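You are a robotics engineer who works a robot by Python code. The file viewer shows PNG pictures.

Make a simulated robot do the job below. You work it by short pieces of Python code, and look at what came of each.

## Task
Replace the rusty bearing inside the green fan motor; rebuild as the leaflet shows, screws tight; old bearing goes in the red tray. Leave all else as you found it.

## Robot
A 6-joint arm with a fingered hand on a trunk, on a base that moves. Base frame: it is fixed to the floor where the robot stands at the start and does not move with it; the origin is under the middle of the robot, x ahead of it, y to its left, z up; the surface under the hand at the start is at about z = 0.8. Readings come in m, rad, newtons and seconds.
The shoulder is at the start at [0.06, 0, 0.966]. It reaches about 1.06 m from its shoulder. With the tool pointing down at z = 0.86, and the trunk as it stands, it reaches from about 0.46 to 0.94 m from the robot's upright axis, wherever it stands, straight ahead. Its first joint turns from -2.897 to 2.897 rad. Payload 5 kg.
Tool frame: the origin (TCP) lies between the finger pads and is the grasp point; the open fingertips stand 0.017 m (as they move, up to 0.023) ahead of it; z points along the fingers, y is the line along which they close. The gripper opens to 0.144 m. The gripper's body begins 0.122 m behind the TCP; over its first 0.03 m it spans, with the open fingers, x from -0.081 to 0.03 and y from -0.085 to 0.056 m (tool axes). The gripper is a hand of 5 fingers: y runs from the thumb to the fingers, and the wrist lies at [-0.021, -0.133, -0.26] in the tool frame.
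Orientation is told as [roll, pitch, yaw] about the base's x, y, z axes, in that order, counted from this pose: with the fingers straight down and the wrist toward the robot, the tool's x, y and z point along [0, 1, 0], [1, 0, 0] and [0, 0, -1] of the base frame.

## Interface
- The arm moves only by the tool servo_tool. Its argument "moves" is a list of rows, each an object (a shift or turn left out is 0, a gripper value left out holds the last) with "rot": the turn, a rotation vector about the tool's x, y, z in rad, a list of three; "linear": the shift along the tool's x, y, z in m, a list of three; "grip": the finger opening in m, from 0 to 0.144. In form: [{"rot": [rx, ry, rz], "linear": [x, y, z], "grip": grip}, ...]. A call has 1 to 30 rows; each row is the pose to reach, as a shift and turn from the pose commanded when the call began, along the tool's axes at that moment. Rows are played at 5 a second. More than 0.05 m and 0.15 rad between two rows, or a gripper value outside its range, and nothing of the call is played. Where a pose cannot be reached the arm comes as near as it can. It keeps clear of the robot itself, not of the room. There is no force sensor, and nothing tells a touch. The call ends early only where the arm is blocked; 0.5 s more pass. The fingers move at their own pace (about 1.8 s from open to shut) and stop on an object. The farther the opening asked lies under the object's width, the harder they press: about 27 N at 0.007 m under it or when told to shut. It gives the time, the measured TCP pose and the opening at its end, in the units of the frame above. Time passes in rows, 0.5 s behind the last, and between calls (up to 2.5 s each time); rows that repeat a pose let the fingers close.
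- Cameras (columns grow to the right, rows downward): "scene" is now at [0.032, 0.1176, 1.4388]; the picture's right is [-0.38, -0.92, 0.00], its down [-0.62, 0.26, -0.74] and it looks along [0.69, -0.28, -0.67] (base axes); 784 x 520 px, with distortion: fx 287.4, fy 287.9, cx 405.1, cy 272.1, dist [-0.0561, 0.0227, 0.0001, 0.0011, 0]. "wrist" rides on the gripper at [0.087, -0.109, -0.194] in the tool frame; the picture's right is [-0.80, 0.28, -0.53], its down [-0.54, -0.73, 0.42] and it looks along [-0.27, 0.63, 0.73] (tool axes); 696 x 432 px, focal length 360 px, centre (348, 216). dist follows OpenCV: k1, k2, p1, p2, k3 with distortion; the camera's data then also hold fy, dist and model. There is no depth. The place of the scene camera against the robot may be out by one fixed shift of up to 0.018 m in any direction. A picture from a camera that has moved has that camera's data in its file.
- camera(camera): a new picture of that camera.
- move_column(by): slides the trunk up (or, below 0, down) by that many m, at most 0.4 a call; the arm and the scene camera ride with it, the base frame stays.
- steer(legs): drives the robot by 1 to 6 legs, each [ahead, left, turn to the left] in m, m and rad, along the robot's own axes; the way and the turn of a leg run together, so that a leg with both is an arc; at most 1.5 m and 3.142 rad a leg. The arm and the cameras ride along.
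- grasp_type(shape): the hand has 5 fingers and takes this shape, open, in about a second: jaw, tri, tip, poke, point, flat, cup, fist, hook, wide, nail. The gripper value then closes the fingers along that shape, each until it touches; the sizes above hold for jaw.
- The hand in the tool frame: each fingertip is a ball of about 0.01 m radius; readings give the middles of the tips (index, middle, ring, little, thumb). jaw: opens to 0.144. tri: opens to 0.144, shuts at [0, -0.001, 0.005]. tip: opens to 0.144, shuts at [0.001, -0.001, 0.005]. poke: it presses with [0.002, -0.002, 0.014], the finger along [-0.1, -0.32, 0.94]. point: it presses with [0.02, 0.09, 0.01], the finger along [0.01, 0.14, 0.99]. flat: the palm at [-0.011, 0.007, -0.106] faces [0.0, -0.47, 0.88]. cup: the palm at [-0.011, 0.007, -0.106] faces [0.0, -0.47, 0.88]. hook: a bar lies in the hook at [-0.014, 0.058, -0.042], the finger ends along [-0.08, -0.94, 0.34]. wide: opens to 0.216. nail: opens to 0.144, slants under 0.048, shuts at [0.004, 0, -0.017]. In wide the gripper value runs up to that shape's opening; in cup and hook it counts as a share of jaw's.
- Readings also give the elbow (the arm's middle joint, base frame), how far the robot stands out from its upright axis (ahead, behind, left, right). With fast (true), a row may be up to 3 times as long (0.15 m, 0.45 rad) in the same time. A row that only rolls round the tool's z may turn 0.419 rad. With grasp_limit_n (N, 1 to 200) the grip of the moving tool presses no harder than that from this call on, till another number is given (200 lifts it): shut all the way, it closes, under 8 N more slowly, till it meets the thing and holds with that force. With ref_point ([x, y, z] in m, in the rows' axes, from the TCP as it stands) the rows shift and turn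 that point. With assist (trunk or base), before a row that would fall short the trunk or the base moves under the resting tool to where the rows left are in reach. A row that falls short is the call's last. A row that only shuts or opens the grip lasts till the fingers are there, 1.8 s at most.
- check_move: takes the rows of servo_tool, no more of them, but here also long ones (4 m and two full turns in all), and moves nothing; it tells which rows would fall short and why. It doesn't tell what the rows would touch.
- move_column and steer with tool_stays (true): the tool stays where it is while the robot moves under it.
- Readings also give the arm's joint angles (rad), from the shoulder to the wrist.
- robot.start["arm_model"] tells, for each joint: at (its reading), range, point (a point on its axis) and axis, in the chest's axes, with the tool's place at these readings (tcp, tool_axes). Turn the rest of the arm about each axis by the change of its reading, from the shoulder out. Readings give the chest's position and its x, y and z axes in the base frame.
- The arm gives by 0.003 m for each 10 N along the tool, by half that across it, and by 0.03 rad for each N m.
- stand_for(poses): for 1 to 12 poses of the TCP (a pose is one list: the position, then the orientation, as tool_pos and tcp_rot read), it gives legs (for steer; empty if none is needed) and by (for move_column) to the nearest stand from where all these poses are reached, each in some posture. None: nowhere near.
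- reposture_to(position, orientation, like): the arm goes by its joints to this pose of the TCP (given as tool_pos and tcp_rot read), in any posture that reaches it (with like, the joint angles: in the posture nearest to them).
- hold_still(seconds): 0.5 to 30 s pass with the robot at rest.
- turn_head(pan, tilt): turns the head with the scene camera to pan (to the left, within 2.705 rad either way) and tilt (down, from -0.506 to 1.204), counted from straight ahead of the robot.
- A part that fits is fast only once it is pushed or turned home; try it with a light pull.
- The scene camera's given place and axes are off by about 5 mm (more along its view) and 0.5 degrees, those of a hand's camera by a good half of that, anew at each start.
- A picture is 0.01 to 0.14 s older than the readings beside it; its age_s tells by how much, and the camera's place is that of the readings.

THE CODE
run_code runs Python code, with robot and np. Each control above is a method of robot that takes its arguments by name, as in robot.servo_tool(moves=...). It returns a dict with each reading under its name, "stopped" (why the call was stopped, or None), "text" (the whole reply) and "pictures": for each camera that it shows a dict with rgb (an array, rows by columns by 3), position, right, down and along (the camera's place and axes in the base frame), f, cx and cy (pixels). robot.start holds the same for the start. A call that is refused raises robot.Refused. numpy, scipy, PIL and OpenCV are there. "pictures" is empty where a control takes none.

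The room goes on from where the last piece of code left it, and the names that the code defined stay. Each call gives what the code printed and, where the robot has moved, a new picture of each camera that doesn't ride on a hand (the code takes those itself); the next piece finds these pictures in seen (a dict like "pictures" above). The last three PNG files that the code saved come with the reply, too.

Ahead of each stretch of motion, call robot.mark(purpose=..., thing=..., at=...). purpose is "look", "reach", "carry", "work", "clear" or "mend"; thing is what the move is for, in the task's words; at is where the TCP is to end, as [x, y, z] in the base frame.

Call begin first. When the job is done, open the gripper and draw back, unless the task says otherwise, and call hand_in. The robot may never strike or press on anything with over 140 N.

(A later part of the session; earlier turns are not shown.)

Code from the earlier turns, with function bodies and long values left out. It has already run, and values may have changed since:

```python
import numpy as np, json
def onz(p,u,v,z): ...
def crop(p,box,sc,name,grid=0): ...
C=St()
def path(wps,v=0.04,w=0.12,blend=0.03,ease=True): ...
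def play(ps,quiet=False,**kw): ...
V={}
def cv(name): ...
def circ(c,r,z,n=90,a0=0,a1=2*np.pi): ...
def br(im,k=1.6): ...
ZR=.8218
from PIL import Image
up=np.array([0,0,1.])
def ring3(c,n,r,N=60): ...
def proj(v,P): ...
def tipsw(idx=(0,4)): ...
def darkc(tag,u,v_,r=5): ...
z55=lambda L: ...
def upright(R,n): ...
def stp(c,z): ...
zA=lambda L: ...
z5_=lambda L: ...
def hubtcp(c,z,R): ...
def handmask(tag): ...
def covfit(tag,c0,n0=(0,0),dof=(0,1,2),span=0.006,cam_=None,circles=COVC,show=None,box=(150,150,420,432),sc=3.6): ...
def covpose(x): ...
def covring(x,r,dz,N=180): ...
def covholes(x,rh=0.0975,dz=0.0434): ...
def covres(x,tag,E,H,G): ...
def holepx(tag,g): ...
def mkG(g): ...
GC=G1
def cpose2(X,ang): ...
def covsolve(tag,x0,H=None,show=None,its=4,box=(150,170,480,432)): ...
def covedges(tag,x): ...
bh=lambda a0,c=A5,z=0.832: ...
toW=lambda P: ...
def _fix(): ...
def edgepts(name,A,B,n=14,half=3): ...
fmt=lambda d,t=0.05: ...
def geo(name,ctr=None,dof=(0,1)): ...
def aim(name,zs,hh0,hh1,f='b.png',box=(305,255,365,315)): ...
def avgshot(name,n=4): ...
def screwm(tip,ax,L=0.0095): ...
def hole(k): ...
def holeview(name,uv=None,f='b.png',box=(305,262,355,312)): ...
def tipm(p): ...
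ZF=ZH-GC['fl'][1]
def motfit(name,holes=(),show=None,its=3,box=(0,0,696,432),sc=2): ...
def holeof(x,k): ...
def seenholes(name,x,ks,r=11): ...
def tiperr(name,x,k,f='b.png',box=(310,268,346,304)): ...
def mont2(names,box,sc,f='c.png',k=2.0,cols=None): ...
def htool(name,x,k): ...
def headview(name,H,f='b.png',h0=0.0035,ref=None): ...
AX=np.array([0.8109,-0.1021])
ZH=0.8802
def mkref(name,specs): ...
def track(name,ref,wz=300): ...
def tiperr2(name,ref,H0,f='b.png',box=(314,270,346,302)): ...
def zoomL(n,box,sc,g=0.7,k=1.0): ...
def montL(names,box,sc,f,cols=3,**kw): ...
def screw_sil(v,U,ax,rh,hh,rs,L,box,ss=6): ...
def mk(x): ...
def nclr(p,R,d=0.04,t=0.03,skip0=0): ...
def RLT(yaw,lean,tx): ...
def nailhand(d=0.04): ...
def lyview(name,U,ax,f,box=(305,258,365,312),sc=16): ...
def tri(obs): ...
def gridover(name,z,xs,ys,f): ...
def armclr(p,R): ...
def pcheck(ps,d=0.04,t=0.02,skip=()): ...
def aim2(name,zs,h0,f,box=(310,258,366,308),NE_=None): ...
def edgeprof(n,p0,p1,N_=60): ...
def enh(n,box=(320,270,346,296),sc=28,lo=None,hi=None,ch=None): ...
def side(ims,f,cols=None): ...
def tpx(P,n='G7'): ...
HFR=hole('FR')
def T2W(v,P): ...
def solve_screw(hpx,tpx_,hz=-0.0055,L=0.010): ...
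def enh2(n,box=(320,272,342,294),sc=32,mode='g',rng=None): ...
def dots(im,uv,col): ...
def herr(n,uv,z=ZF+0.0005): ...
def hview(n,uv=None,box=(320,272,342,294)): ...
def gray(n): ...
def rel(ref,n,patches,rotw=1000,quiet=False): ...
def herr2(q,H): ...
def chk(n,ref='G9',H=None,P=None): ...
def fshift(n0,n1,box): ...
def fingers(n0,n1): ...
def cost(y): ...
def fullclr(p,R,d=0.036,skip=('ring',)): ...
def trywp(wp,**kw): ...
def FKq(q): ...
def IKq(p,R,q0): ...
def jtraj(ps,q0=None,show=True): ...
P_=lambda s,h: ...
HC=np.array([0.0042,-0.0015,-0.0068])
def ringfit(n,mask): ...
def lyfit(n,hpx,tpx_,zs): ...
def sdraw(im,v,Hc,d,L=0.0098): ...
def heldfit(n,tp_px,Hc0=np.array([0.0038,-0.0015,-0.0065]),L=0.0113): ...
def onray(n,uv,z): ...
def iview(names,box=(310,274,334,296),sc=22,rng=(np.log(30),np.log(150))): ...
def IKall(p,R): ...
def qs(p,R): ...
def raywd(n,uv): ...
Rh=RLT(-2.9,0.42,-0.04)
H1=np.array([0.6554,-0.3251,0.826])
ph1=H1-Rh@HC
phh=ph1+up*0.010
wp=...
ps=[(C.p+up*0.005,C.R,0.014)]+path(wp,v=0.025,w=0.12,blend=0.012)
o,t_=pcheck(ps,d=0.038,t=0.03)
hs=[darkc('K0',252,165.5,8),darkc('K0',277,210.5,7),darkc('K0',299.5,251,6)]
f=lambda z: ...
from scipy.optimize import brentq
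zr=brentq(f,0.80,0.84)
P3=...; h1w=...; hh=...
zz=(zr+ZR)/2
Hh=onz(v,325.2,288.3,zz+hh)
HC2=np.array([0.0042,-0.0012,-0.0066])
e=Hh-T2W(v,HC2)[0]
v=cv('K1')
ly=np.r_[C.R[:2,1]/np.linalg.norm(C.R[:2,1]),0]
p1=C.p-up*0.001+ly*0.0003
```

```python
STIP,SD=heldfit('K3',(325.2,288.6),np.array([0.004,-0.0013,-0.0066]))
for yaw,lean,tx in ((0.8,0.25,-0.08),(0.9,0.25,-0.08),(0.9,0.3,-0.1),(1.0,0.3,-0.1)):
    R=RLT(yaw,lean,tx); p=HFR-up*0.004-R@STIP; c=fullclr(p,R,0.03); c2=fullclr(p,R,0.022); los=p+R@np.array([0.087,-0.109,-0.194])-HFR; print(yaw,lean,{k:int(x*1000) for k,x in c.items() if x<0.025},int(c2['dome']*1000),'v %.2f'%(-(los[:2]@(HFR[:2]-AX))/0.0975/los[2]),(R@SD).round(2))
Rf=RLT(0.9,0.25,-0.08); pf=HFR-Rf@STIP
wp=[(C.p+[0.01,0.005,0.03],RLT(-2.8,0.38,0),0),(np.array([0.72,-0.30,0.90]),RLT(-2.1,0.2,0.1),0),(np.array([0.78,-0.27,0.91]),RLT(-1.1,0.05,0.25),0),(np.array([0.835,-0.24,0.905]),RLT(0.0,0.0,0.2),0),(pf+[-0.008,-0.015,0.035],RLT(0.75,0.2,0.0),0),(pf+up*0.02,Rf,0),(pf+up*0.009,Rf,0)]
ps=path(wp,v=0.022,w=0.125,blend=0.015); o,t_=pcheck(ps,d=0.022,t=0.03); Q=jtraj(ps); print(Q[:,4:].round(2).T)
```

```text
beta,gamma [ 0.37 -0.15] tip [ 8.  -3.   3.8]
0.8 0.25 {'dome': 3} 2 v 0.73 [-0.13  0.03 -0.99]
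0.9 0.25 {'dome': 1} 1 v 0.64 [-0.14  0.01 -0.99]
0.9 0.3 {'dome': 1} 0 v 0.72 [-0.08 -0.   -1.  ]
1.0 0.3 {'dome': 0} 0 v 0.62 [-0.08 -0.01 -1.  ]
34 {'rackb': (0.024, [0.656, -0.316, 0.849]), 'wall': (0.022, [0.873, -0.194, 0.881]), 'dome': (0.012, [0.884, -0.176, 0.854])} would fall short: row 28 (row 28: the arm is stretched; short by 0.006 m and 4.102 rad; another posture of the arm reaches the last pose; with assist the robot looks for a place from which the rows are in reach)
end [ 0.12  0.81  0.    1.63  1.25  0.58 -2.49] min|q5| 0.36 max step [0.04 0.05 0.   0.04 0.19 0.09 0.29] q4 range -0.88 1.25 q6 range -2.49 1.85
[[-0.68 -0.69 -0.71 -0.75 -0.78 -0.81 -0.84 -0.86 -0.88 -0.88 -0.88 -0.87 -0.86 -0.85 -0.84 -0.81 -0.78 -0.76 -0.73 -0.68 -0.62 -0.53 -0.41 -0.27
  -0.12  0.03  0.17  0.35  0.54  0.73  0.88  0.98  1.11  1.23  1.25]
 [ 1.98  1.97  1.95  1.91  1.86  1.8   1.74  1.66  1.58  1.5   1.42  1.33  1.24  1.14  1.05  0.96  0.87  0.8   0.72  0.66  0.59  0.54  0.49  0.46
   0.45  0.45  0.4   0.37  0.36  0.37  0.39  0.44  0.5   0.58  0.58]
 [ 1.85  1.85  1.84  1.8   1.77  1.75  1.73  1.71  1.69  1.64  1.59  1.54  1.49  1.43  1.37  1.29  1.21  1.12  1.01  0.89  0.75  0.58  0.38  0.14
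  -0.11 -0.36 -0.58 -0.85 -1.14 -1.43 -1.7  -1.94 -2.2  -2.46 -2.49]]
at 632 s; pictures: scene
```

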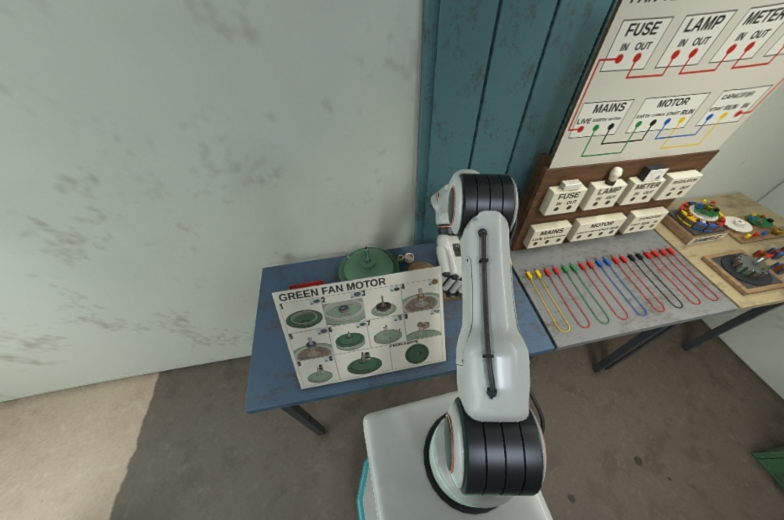

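```python
Rf=RLT(0.85,0.25,-0.08); pf=HFR-Rf@STIP
wp[-3:]=[(pf+[-0.008,-0.015,0.035],RLT(0.72,0.2,0.0),0),(pf+up*0.02,Rf,0),(pf+up*0.008,Rf,0)]
ps=path(wp,v=0.022,w=0.125,blend=0.015); o,t_=pcheck(ps[:20],d=0.022,t=0.03); assert 'every row' in t_
play(ps[:20],grasp_limit_n=5)
o,t_=pcheck(ps[20:],d=0.022,t=0.03); assert 'every row' in t_
play(ps[20:],grasp_limit_n=5); avgshot('K4',10); tipsw()
iview(['K3','K4'],(308,276,340,304),20,(np.log(25),np.log(200))); br(crop(V['K4'],(0,0,696,432),2,None,50),1.3).save('b.png')
```

```text
20 {'rackb': (0.024, [0.656, -0.316, 0.849])} every row is in reach
t 636.8 pos [ 0.8053 -0.256   0.9085] rot [-0.032, 0.234, -0.613] w 0.0006 err mm [0.8 0.6 0.7] mrad [-8.8  5.2  4.9] 
14 {'wall': (0.023, [0.872, -0.195, 0.882]), 'dome': (0.011, [0.883, -0.177, 0.853])} every row is in reach
t 640.0 pos [ 0.8841 -0.1761  0.8542] rot [-0.25, -0.073, 0.868] w 0.0 err mm [0.6 0.5 1.6] mrad [-2.9  3.5 -1.8] 
tips [[882.4, -163.5, 869.3], [870.7, -181.6, 870.0]] tool [[5.6, 9.6, -16.3], [2.3, -11.7, -17.8]]
at 640 s; pictures: scene, a.png, b.png
```

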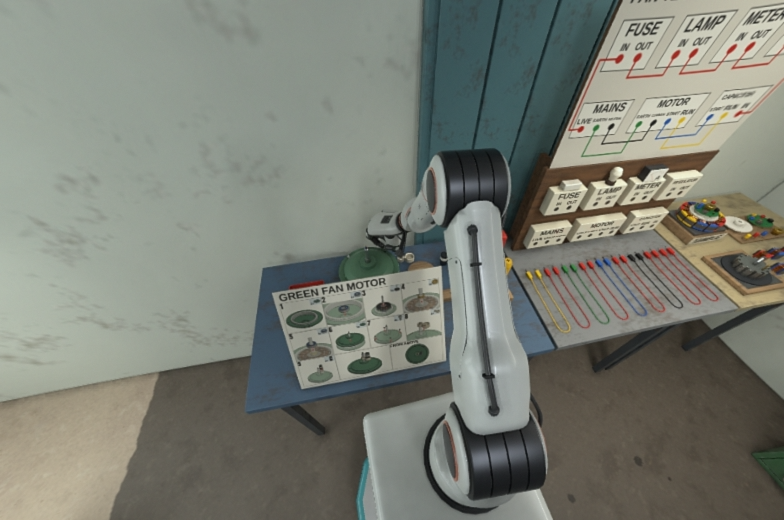

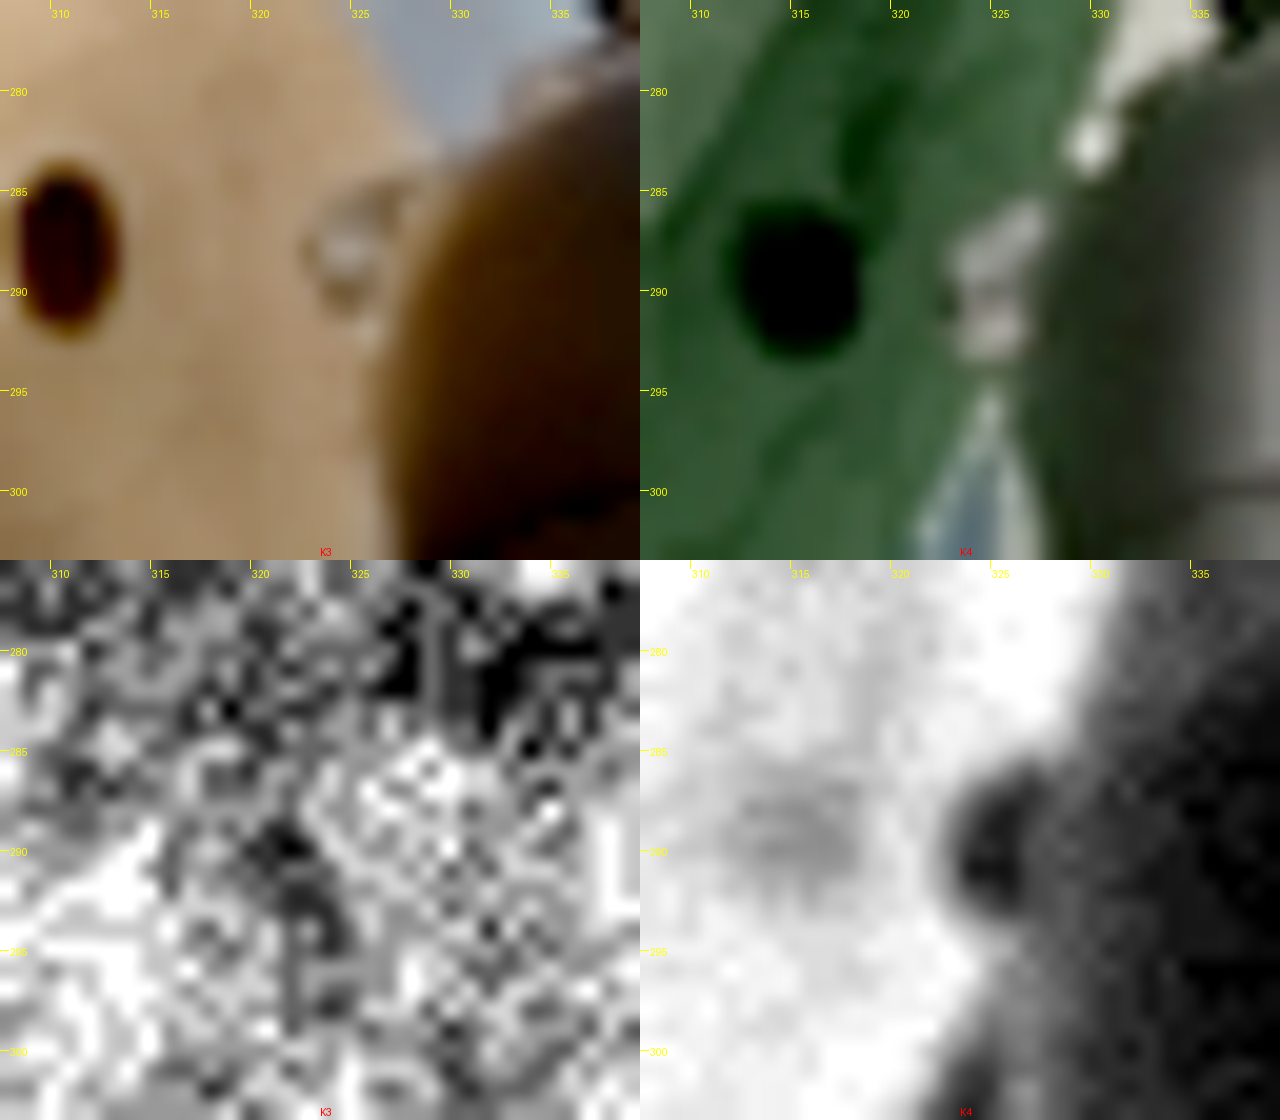

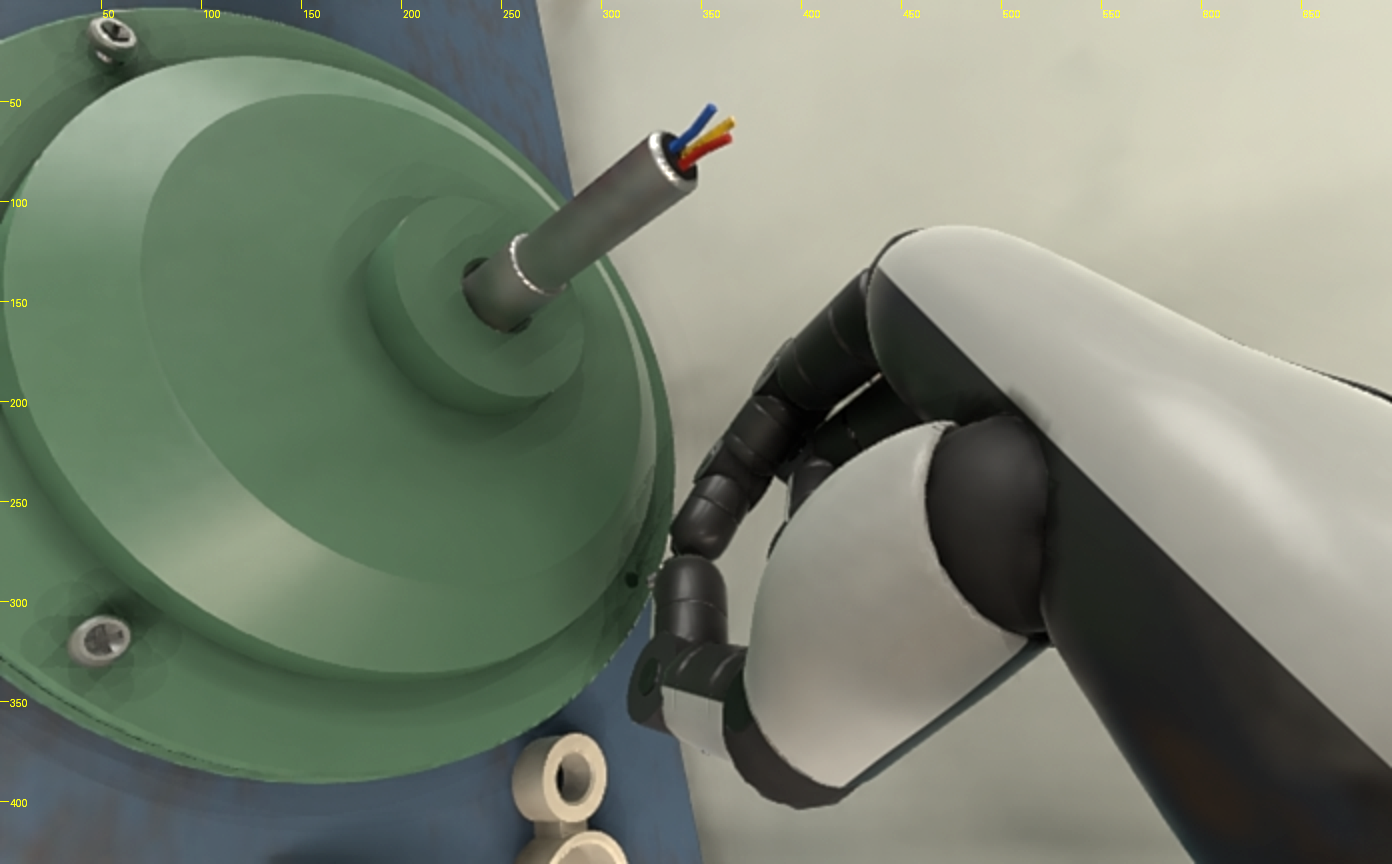

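```python
v=cv('K4'); hp=(315.4,289.5); xK=motfit('K4',[hp]); zf=xK[2]-GC['fl'][1]; zf=(2*zf+0.8392)/3; HK=onz(v,*hp,zf); print(HK)
STIP,SD=heldfit('K4',(325.3,290.0),np.array([0.005,-0.0013,-0.0064])); print(v['tR']@SD)
e=HK-T2W(v,STIP)[0]; print(e*1000); p1=C.p+e+up*0.0028
play([(C.p+(p1-C.p)*[1,1,0.55],C.R,0),(p1,C.R,0)],grasp_limit_n=5); avgshot('K5',10)
PK=[(49,319,0.845,12),(55,18,0.845,12),(236,140,ZH,8),(255,160,ZH,7),(335,78,0.943,10),(240,203,0.87,7),(185,150,0.87,7),(205,335,.85,8),(160,389,ZF,8),(245,368,ZF,8),(283,388,0.817,12),(262,395,.81,7),(333,215,ZF,7),(70,130,.86,8),(280,105,ZF,6)]
q=rel('K4','K5',PK); e=herr2(q,HK); print('tip shift',fshift('K4','K5',(323,286,328,294))); fingers('K4','K5'); iview(['K4','K5'],(312,278,338,300),22,(np.log(20),np.log(170)))
```

```text
K4 motor [ 0.811  -0.1006  0.8812 -0.8299] rms 0.38 [99, 176, 65] hole res [0.27 0.05]
[ 0.8768 -0.1725  0.8395]
beta,gamma [ 0.22 -0.19] tip [ 7.4 -3.5  4.4]
[-0.0534 -0.1133 -0.9921]
[-0.387   2.1224 -8.4067]
t 640.6 pos [ 0.884  -0.1739  0.8496] rot [-0.248, -0.076, 0.868] w 0.0 err mm [0.9 0.6 2.6] mrad [ 0.6  3.1 -1.6] 
K5 corr mm [-0.69  0.89  0.32] mrad [1.1 1.3 2.3] patch res [0.22, 0.29, 0.19, 0.33, 0.22, 0.18, 0.28, 0.22, 0.69, 0.24, 0.17, 0.14, 0.18, 0.33, 0.73]
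hole px [322.14 291.69] tip px [325.3 290. ] hole-tip [ 0.68 -0.42 -3.81]
tip shift [ 0.35 -0.32]
K4 K5 index [-0.15 -0.03] thumb [-0.05 -0.03]
at 641 s; pictures: scene, a.png
```

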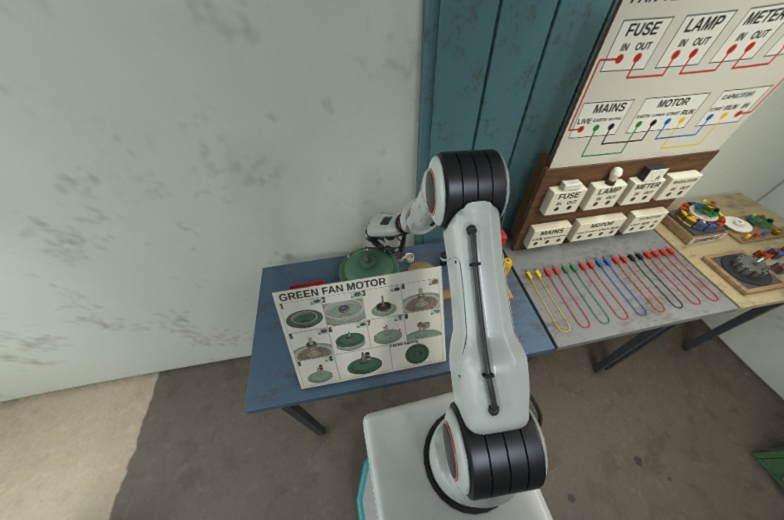

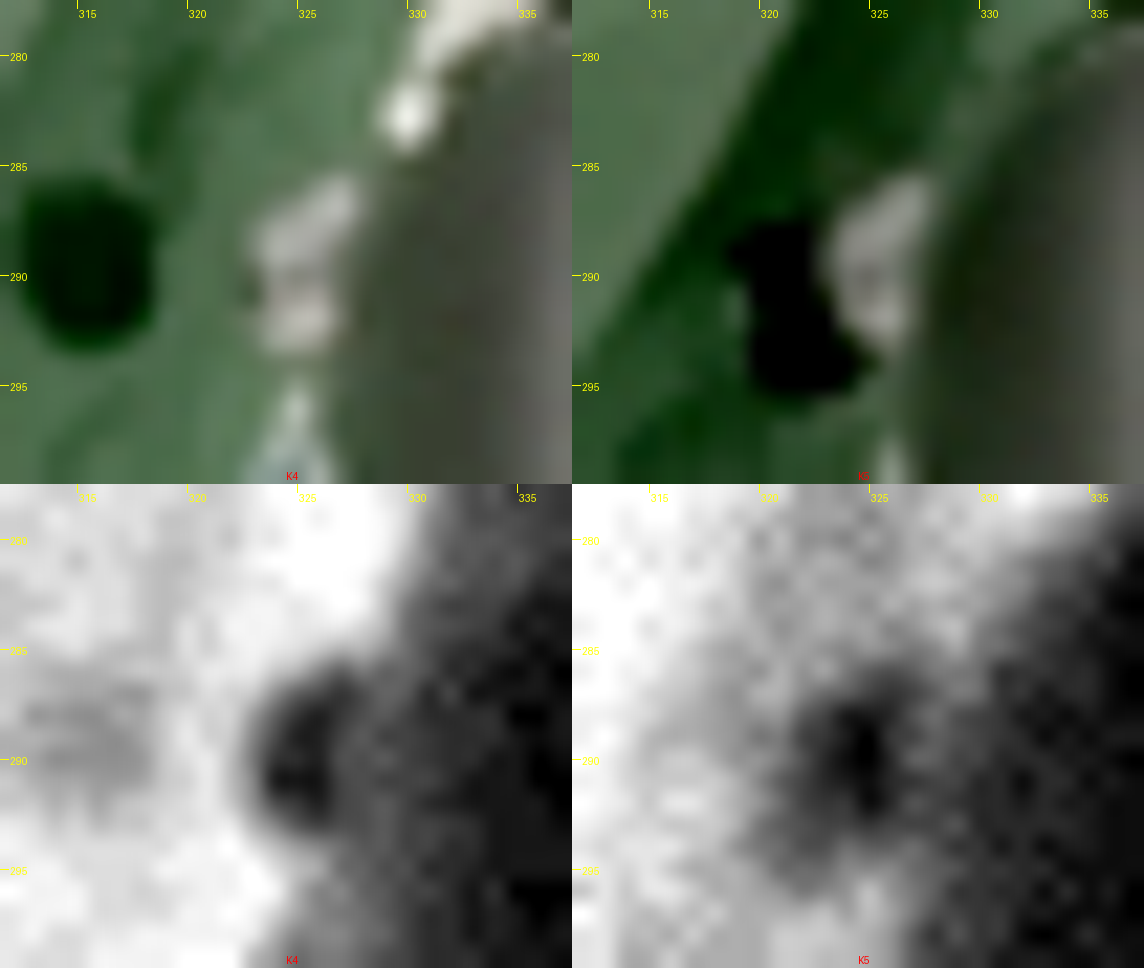

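```python
PK=[p for i,p in enumerate(PK) if i not in (8,14)]
p0=C.p.copy(); dd=np.array([0.0006,-0.0004,0])
play([(p0+dd-up*0.002,C.R,0),(p0+dd-up*0.0032,C.R,0)],grasp_limit_n=5); avgshot('K6',10)
q=rel('K4','K6',PK); e=herr2(q,HK); print('tip shift',fshift('K5','K6',(323,286,328,294))); fingers('K5','K6'); iview(['K5','K6'],(314,278,338,300),24,(np.log(18),np.log(150)))
```

```text
t 641.3 pos [ 0.8835 -0.1748  0.8454] rot [-0.248, -0.076, 0.868] w 0.0 err mm [-0.2  0.1  1.6] mrad [ 0.6  3.1 -1.6] 
K6 corr mm [0.25 0.88 1.24] mrad [ 1.9 -0.5  1.1] patch res [0.19, 0.31, 0.26, 0.43, 0.21, 0.36, 0.3, 0.25, 0.34, 0.21, 0.19, 0.26, 0.4]
hole px [324.61 289.99] tip px [325.3 290. ] hole-tip [-0.38  0.1  -0.24]
tip shift [ 0.67 -0.62]
K5 K6 index [0.52 0.13] thumb [-0.5   1.24]
at 641 s; pictures: scene, a.png
```

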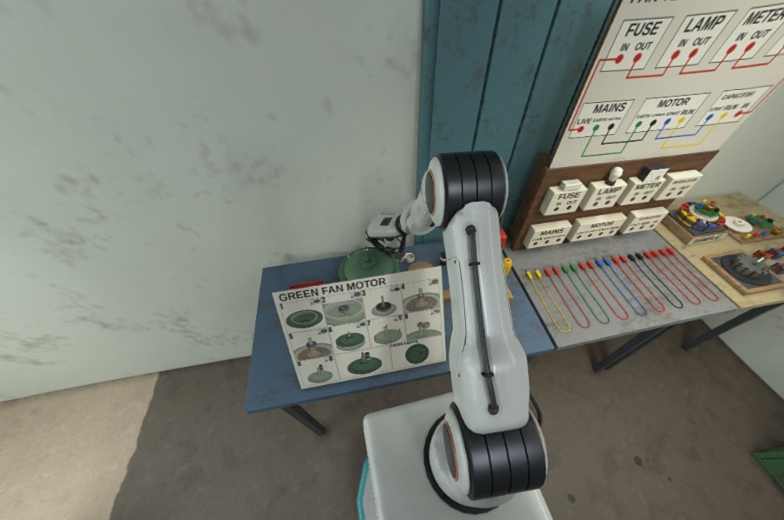

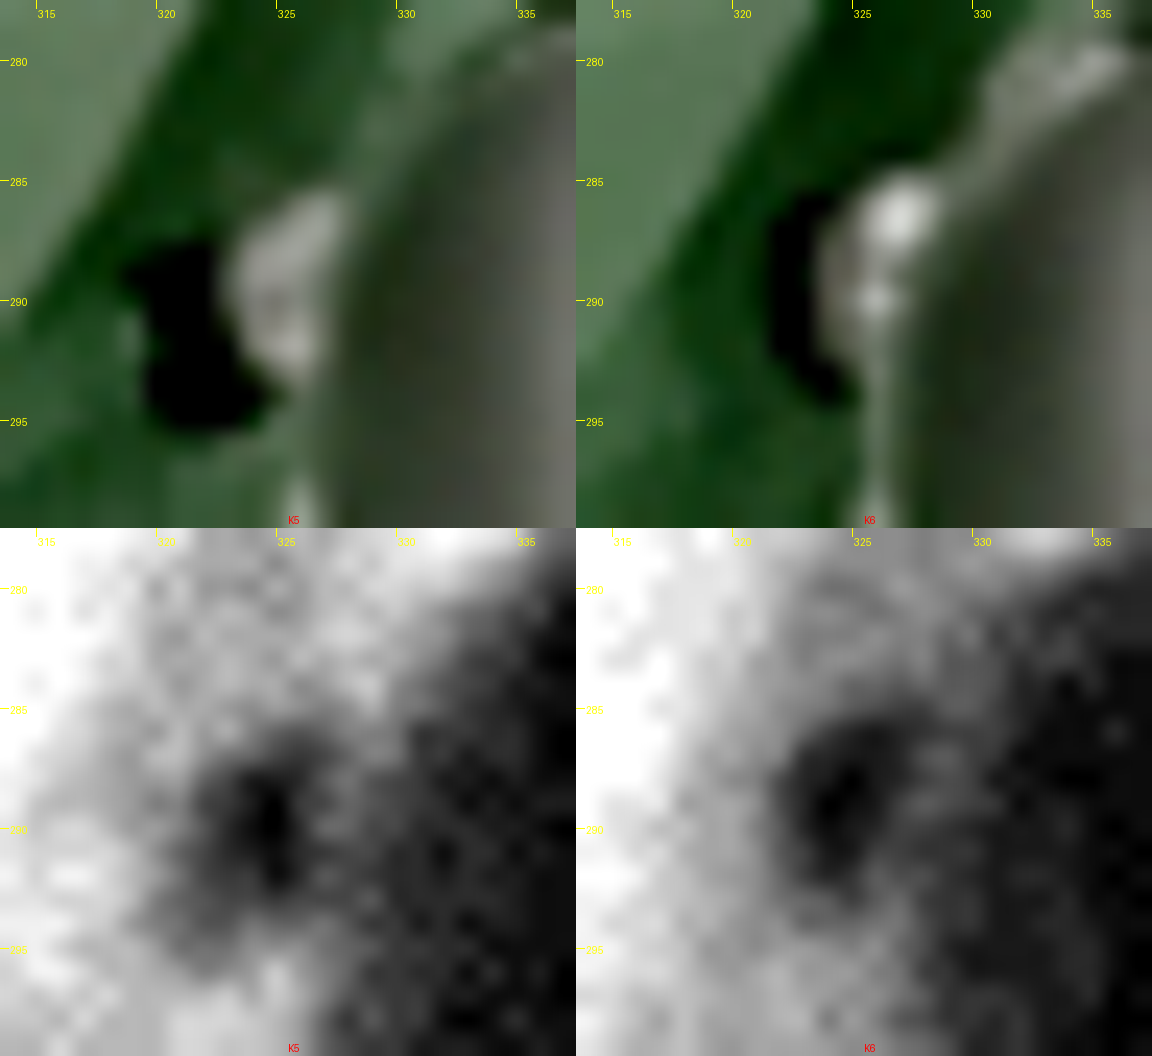

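```python
p0=C.p.copy(); dd=np.array([-0.0013,-0.0003,0])
play([(p0+up*0.0009,C.R,0),(p0+dd+up*0.0009,C.R,0)],grasp_limit_n=5); avgshot('K7',10)
q=rel('K4','K7',PK); e=herr2(q,HK); print('tip shift',fshift('K5','K7',(323,286,328,294))); fingers('K5','K7'); iview(['K6','K7'],(314,278,338,300),24,(np.log(18),np.log(150)))
```

```text
t 642.1 pos [ 0.8821 -0.1759  0.8459] rot [-0.248, -0.076, 0.868] w 0.0 err mm [-0.3 -0.7  1.2] mrad [ 0.6  3.1 -1.6] 
K7 corr mm [0.62 1.41 0.83] mrad [ 0.9 -1.6  1.3] patch res [0.2, 0.38, 0.26, 0.35, 0.28, 0.39, 0.27, 0.22, 0.32, 0.2, 0.23, 0.27, 0.41]
hole px [325.75 289.46] tip px [325.3 290. ] hole-tip [ 1.1   0.33 -0.55]
tip shift [ 2.26 -3.36]
K5 K7 index [-0.07  0.68] thumb [0.39 0.09]
at 642 s; pictures: scene, a.png
```

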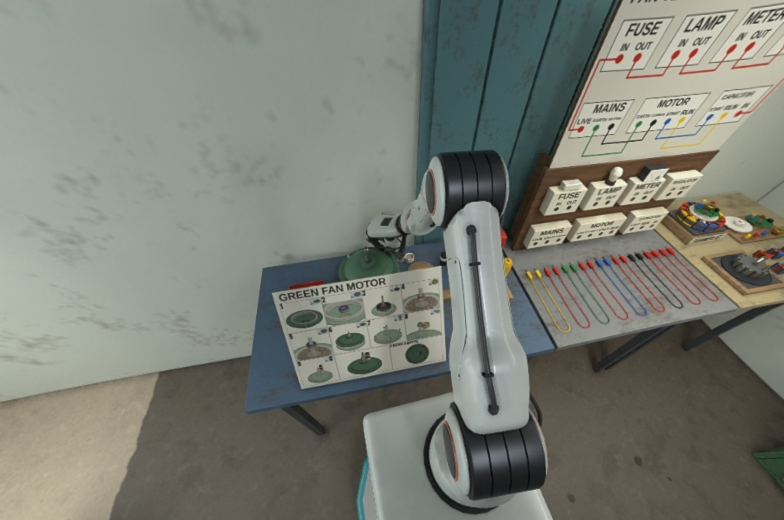

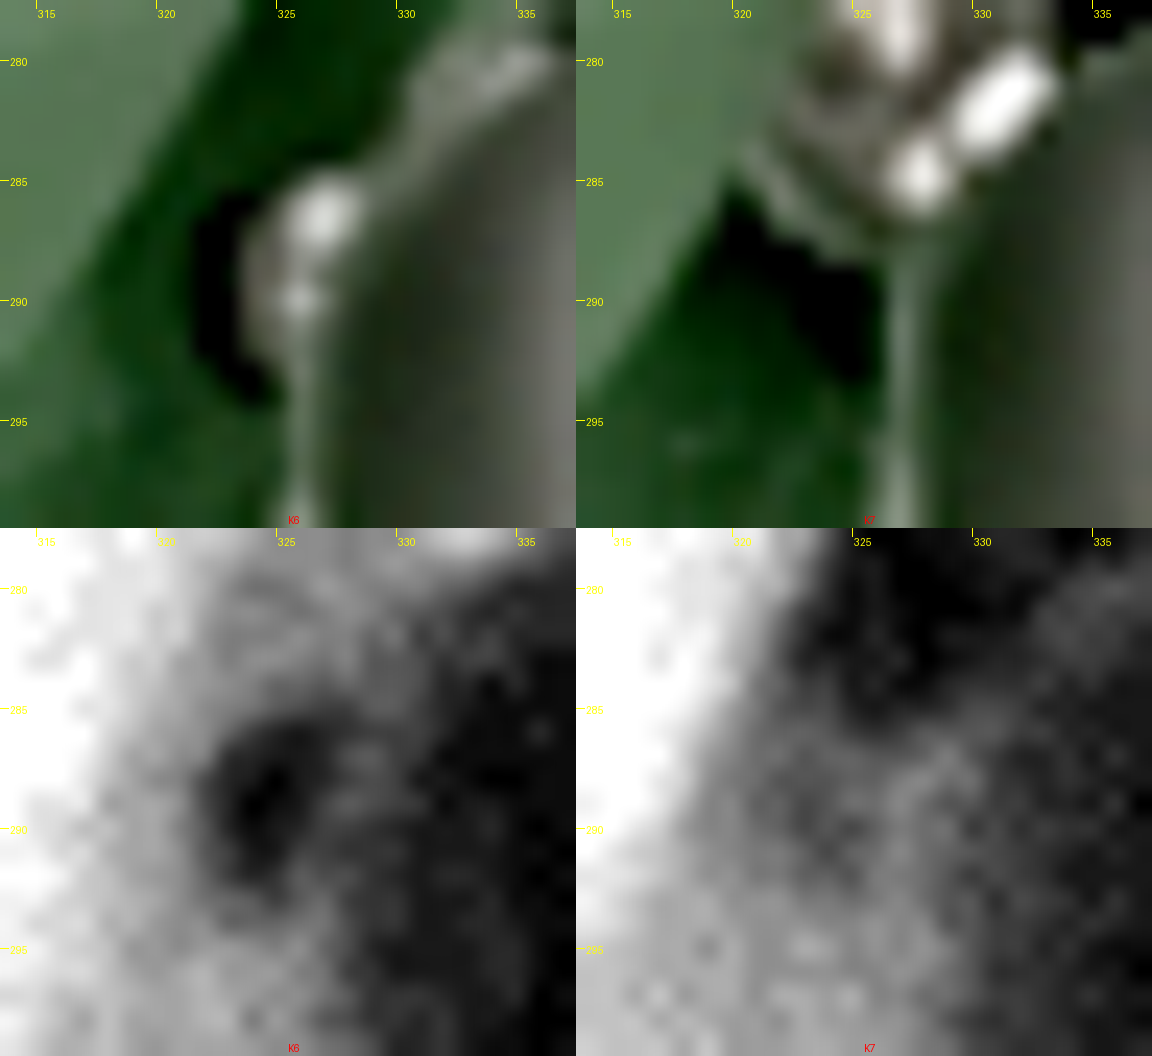

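```python
avgshot('K7',16); q=rel('K4','K7',PK)
ims=[enh2('K7',(310,264,346,300),22,'c',(np.log(15),np.log(200))) for i in range(2)]
dots(ims[1],proj(q,circ(HK[:2],.0029,HK[2],24)),(255,0,0)); dots(ims[1],proj(q,circ(xK[:2],.0865,HK[2],900)),(255,255,0)); dots(ims[1],proj(q,circ(xK[:2],.0865,HK[2]+.0113,900)),(0,255,255))
side(ims,'a.png'); br(crop(V['K7'],(270,230,390,340),8,None,10),1.8).save('b.png'); tipsw()
```

```text
K7 corr mm [0.62 1.41 0.83] mrad [ 0.8 -1.6  1.3] patch res [0.2, 0.38, 0.26, 0.35, 0.28, 0.4, 0.26, 0.23, 0.32, 0.2, 0.23, 0.27, 0.39]
tips [[878.3, -164.7, 861.2], [868.4, -180.9, 862.2]] tool [[6.2, 7.3, -16.8], [2.8, -11.4, -18.5]]
at 642 s; pictures: a.png, b.png
```

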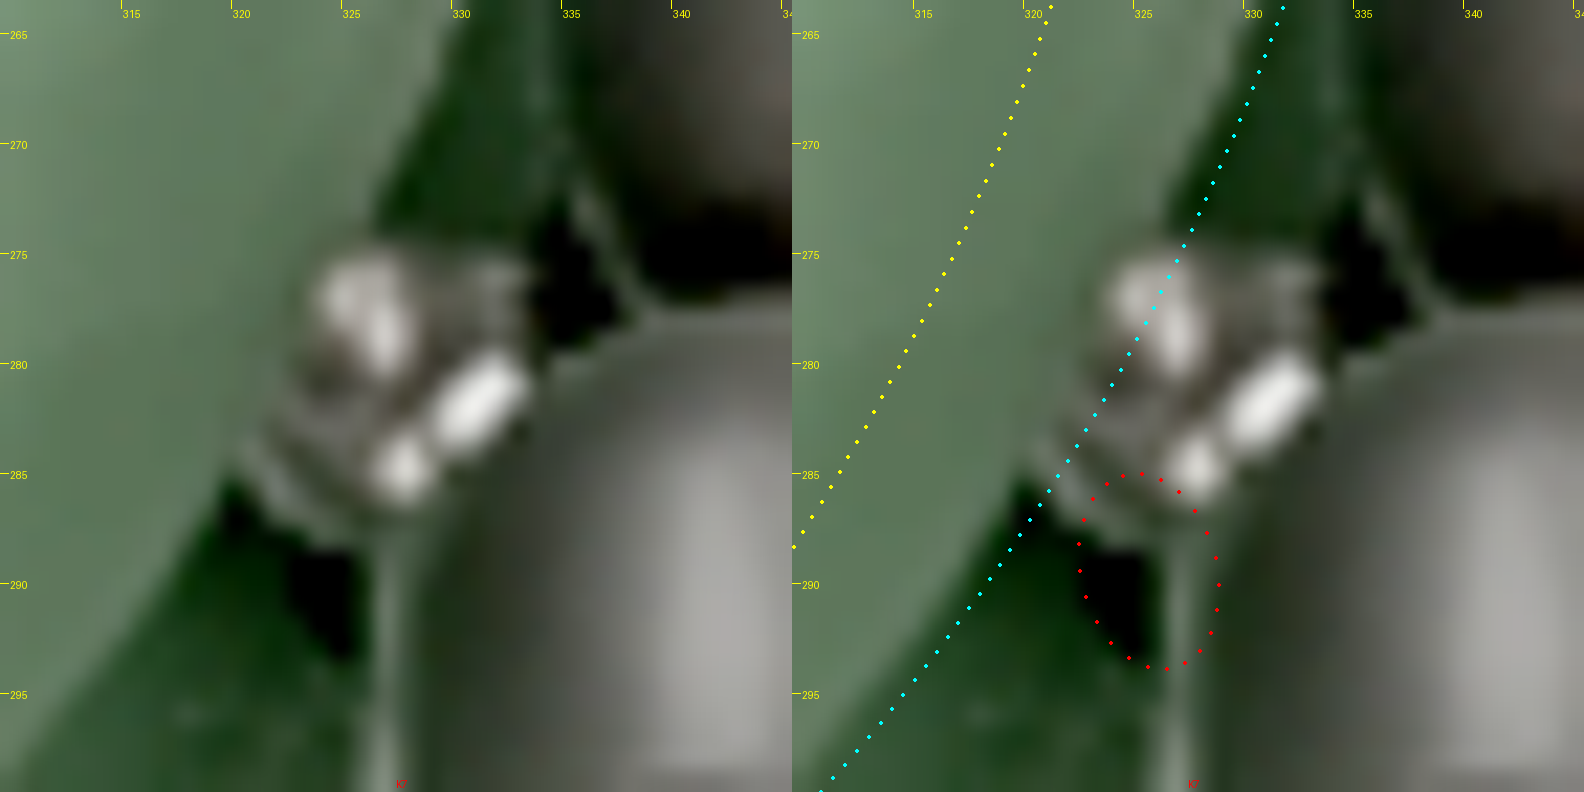

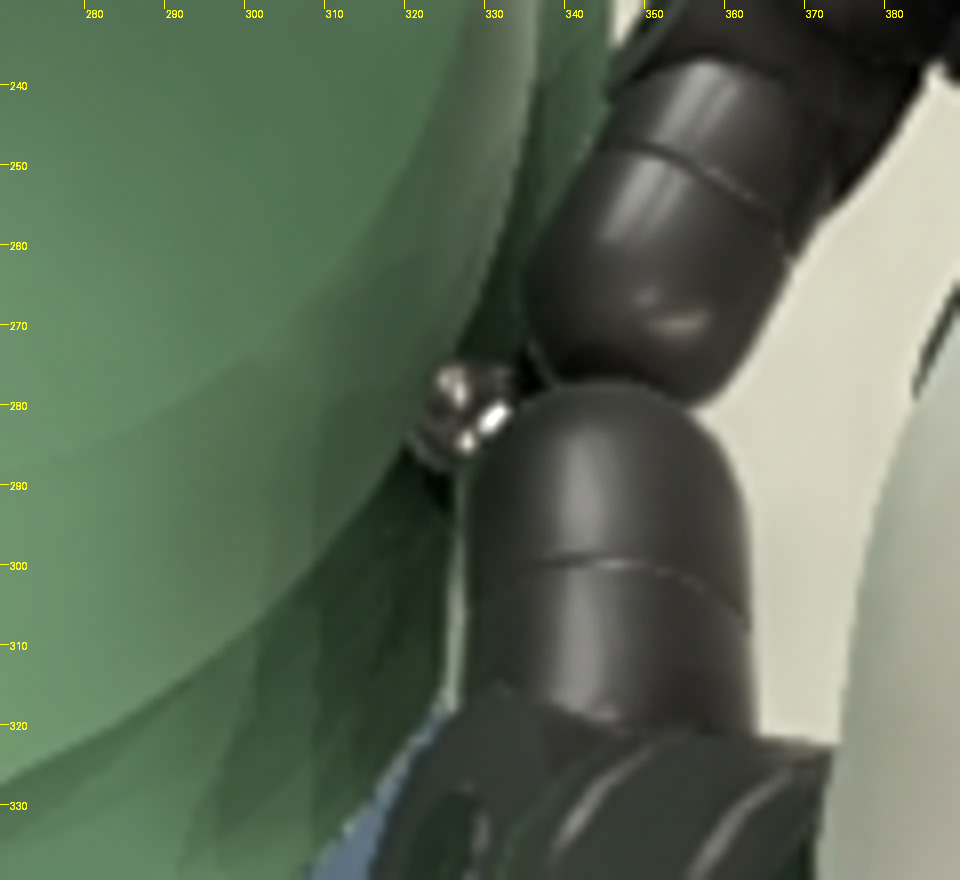

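```python
robot.mark(purpose='mend',thing='screw leaning at the far right hole',at=C.p.tolist())
play([(C.p,C.R,0.016)],grasp_limit_n=5); avgshot('K8',16); q=rel('K4','K8',PK); e=herr2(q,HK)
ims=[enh2('K8',(310,266,346,302),22,'c',(np.log(15),np.log(200))) for i in range(2)]
dots(ims[1],proj(q,circ(HK[:2],.0029,HK[2],24)),(255,0,0)); side(ims,'a.png')
```

```text
t 643.4 pos [ 0.8821 -0.1759  0.8457] rot [-0.248, -0.076, 0.868] w 0.0162 err mm [-0.3 -0.7  1. ] mrad [ 0.6  3.1 -1.6] 
K8 corr mm [0.35 1.54 0.76] mrad [ 0.8 -1.5  1.3] patch res [0.18, 0.34, 0.27, 0.35, 0.28, 0.39, 0.29, 0.22, 0.3, 0.2, 0.23, 0.31, 0.44]
hole px [326.33 289.57] tip px [325.3 290. ] hole-tip [ 1.35  0.17 -0.3 ]
at 643 s; pictures: scene, a.png
```

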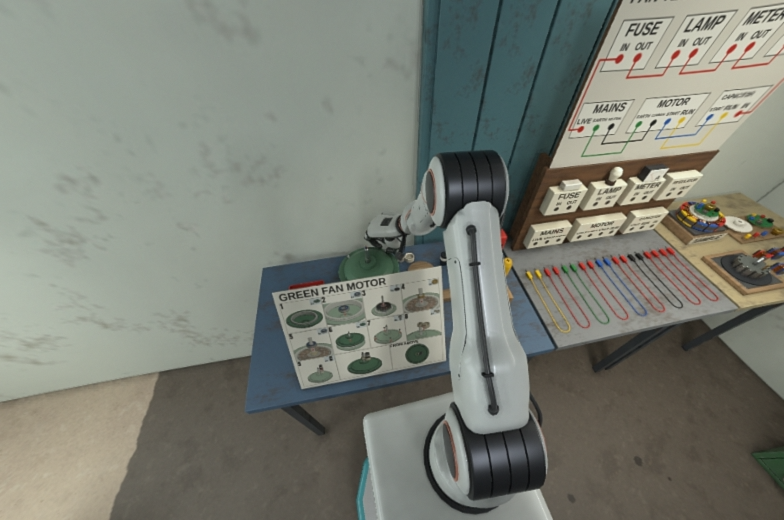

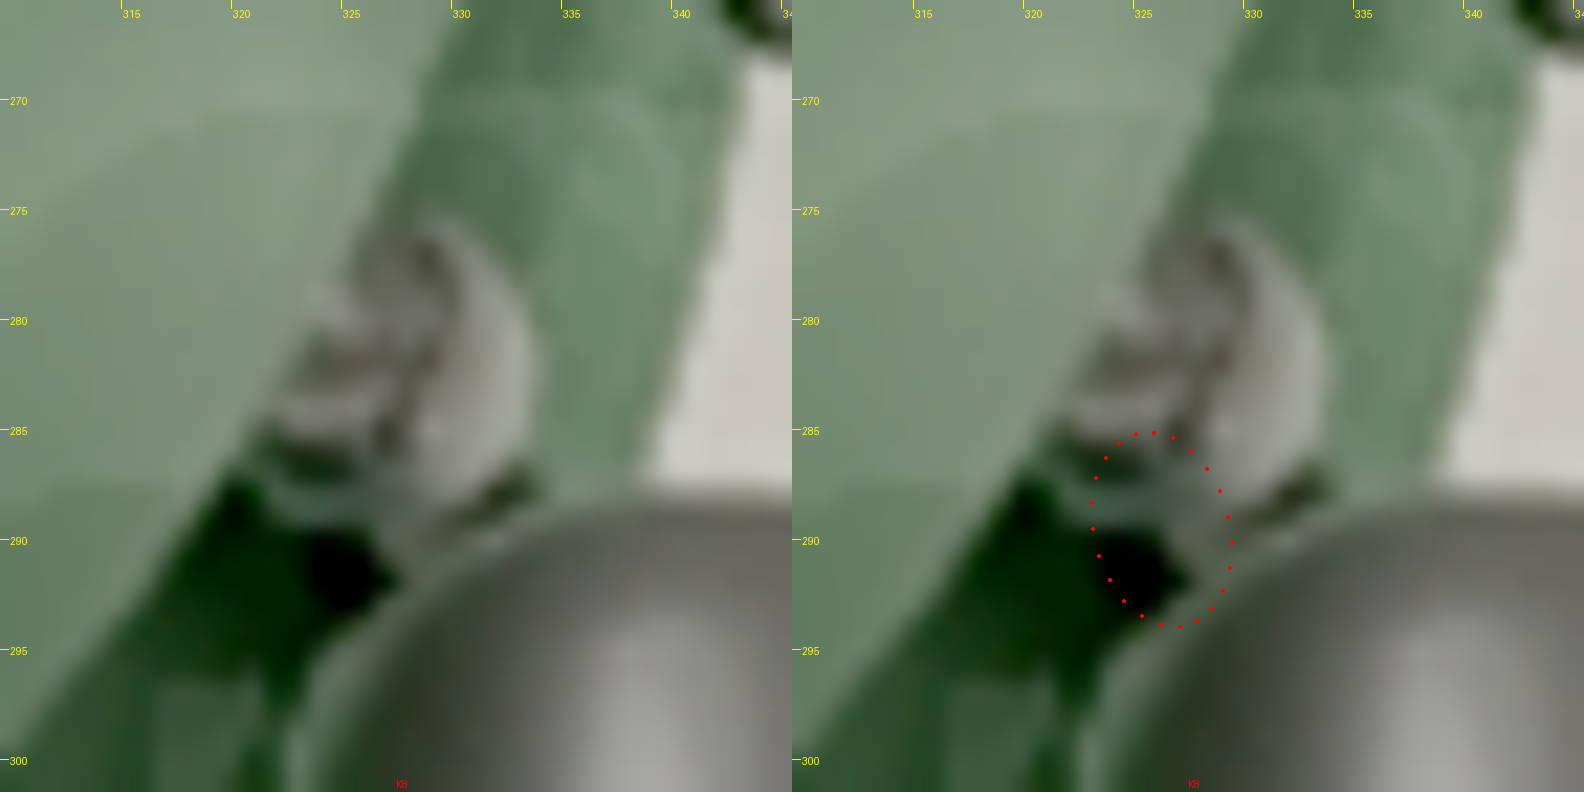

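```python
import inspect
avgshot('K9',8)
print([k for k in V if k.startswith('K')])
a=Image.fromarray(V['K9']['rgb']).resize((1392,864),Image.BICUBIC); a.save('b.png')
iview(['K4','K9'],(312,268,346,302),16,(np.log(20),np.log(200)))
print(robot.start.keys())
```

```text
['K0', 'K1', 'K2', 'K3', 'K4', 'K5', 'K6', 'K7', 'K8', 'K9']
dict_keys(['stopped', 'text', 't', 'tool_pos', 'tcp_rot', 'gripper_width', 'shape', 'fingertips', 'joint angles', 'elbow', 'trunk travel left (down, up)', 'robot x, y, heading', 'stands out', 'chest position', 'chest axes', 'head pan, tilt', 'pictures', 'arm_model'])
at 643 s; pictures: b.png, a.png
```

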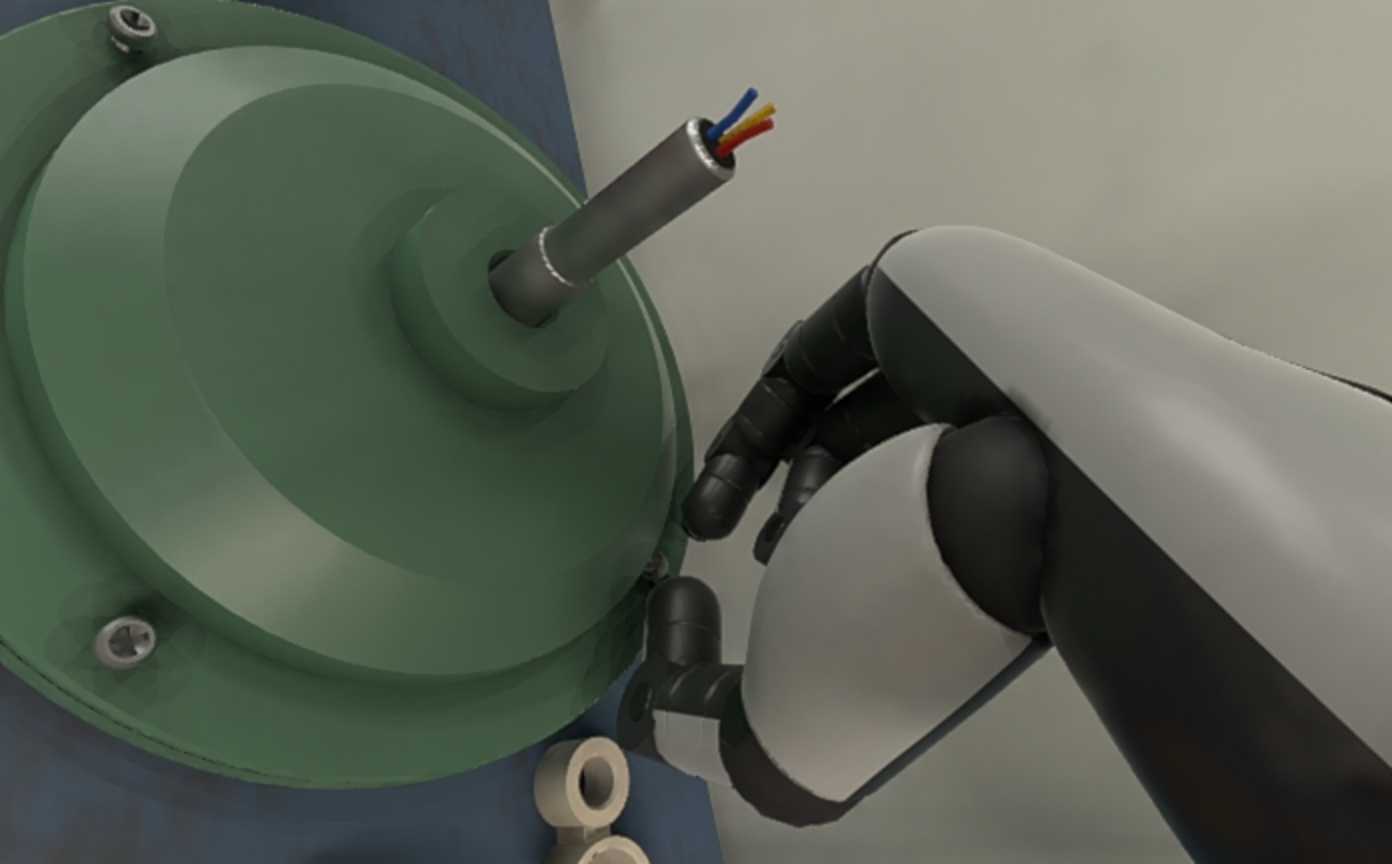

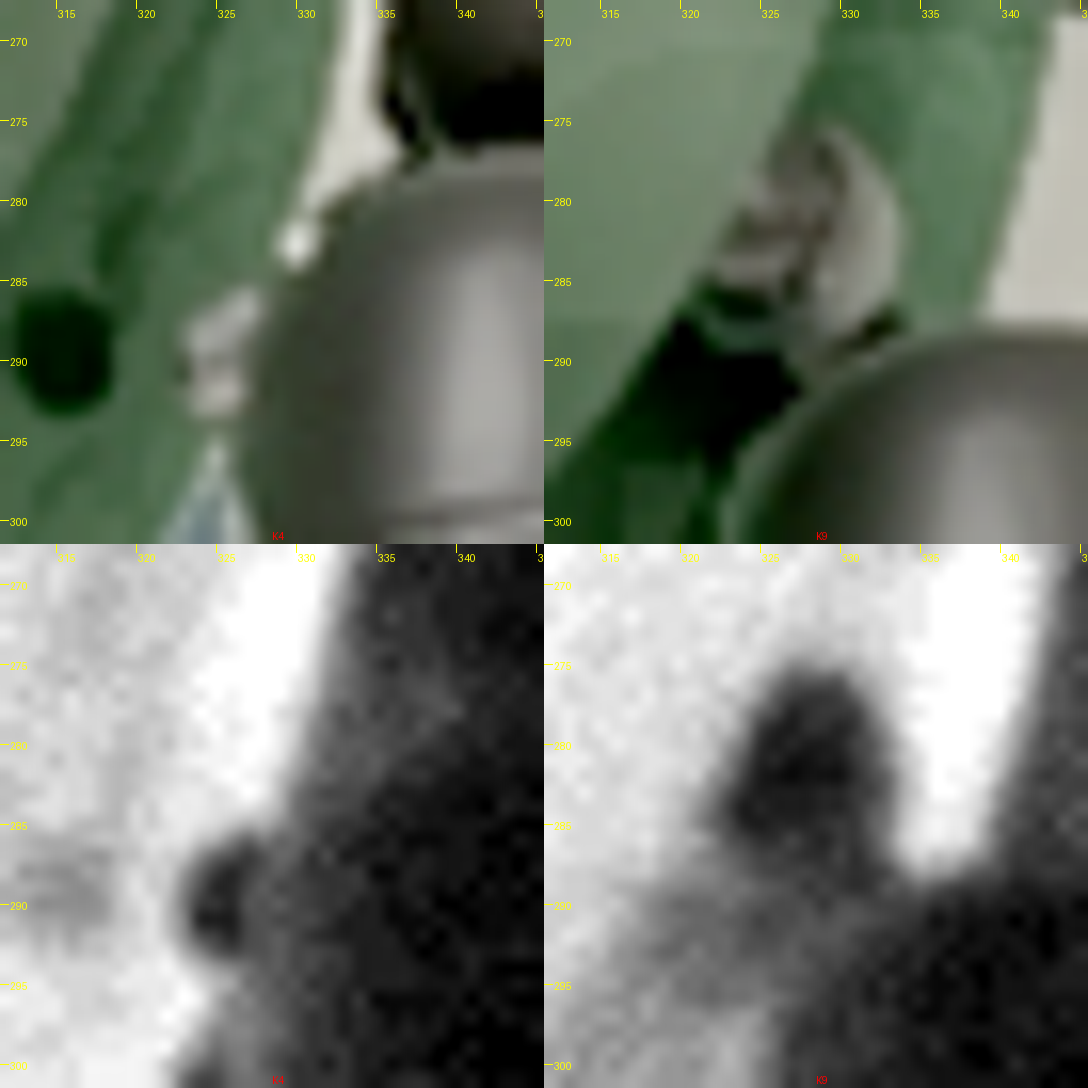

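```python
q=rel('K4','K9',PK)
print(q['tp'],q['position'],q['tR'])
print('hole px',proj(q,HK))
ur=np.r_[HK[:2]-(AX[:2]+np.array([0.0002,0.0016])),0]; print(np.linalg.norm(ur)); ur/=np.linalg.norm(ur); ut=np.cross([0,0,1],ur); print(ur,ut)
for z in (0.003,0.005,0.007,0.009,0.011):
    P=onz(q,325.6,281.6,HK[2]+z); d=P-HK; print(z,'rad',round(d@ur*1000,1),'tan',round(d@ut*1000,1))
r_=q['position']-HK; r_/=np.linalg.norm(r_); print('to cam: rad,tan,z',r_@ur,r_@ut,r_[2])
im=enh2('K9',(312,268,346,302),28,'c',(np.log(12),np.log(140))); 
dots(im,proj(q,ring3(HK,np.array([0,0,1.]),0.003,24)),(255,255,0))
im.save('a.png')
```

```text
K9 corr mm [0.35 1.54 0.75] mrad [ 0.8 -1.5  1.3] patch res [0.18, 0.34, 0.27, 0.35, 0.28, 0.4, 0.28, 0.22, 0.3, 0.2, 0.22, 0.31, 0.48]
[ 0.882  -0.1742  0.8462] [ 0.7027 -0.1844  1.006 ] [[-0.7283  0.6438  0.2349]
 [ 0.6403  0.7614 -0.1015]
 [-0.2442  0.0765 -0.9667]]
hole px [[326.3331 289.5683]]
0.09741101467017432
[ 0.674  -0.7387  0.    ] [ 0.7387  0.674  -0.    ]
0.003 rad -5.0 tan 1.7
0.005 rad -6.3 tan -0.0
0.007 rad -7.6 tan -1.7
0.009 rad -8.8 tan -3.4
0.011 rad -10.1 tan -5.1
to cam: rad,tan,z -0.44983134035615285 -0.5666688889346765 0.6903174165171602
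at 643 s; pictures: a.png
```

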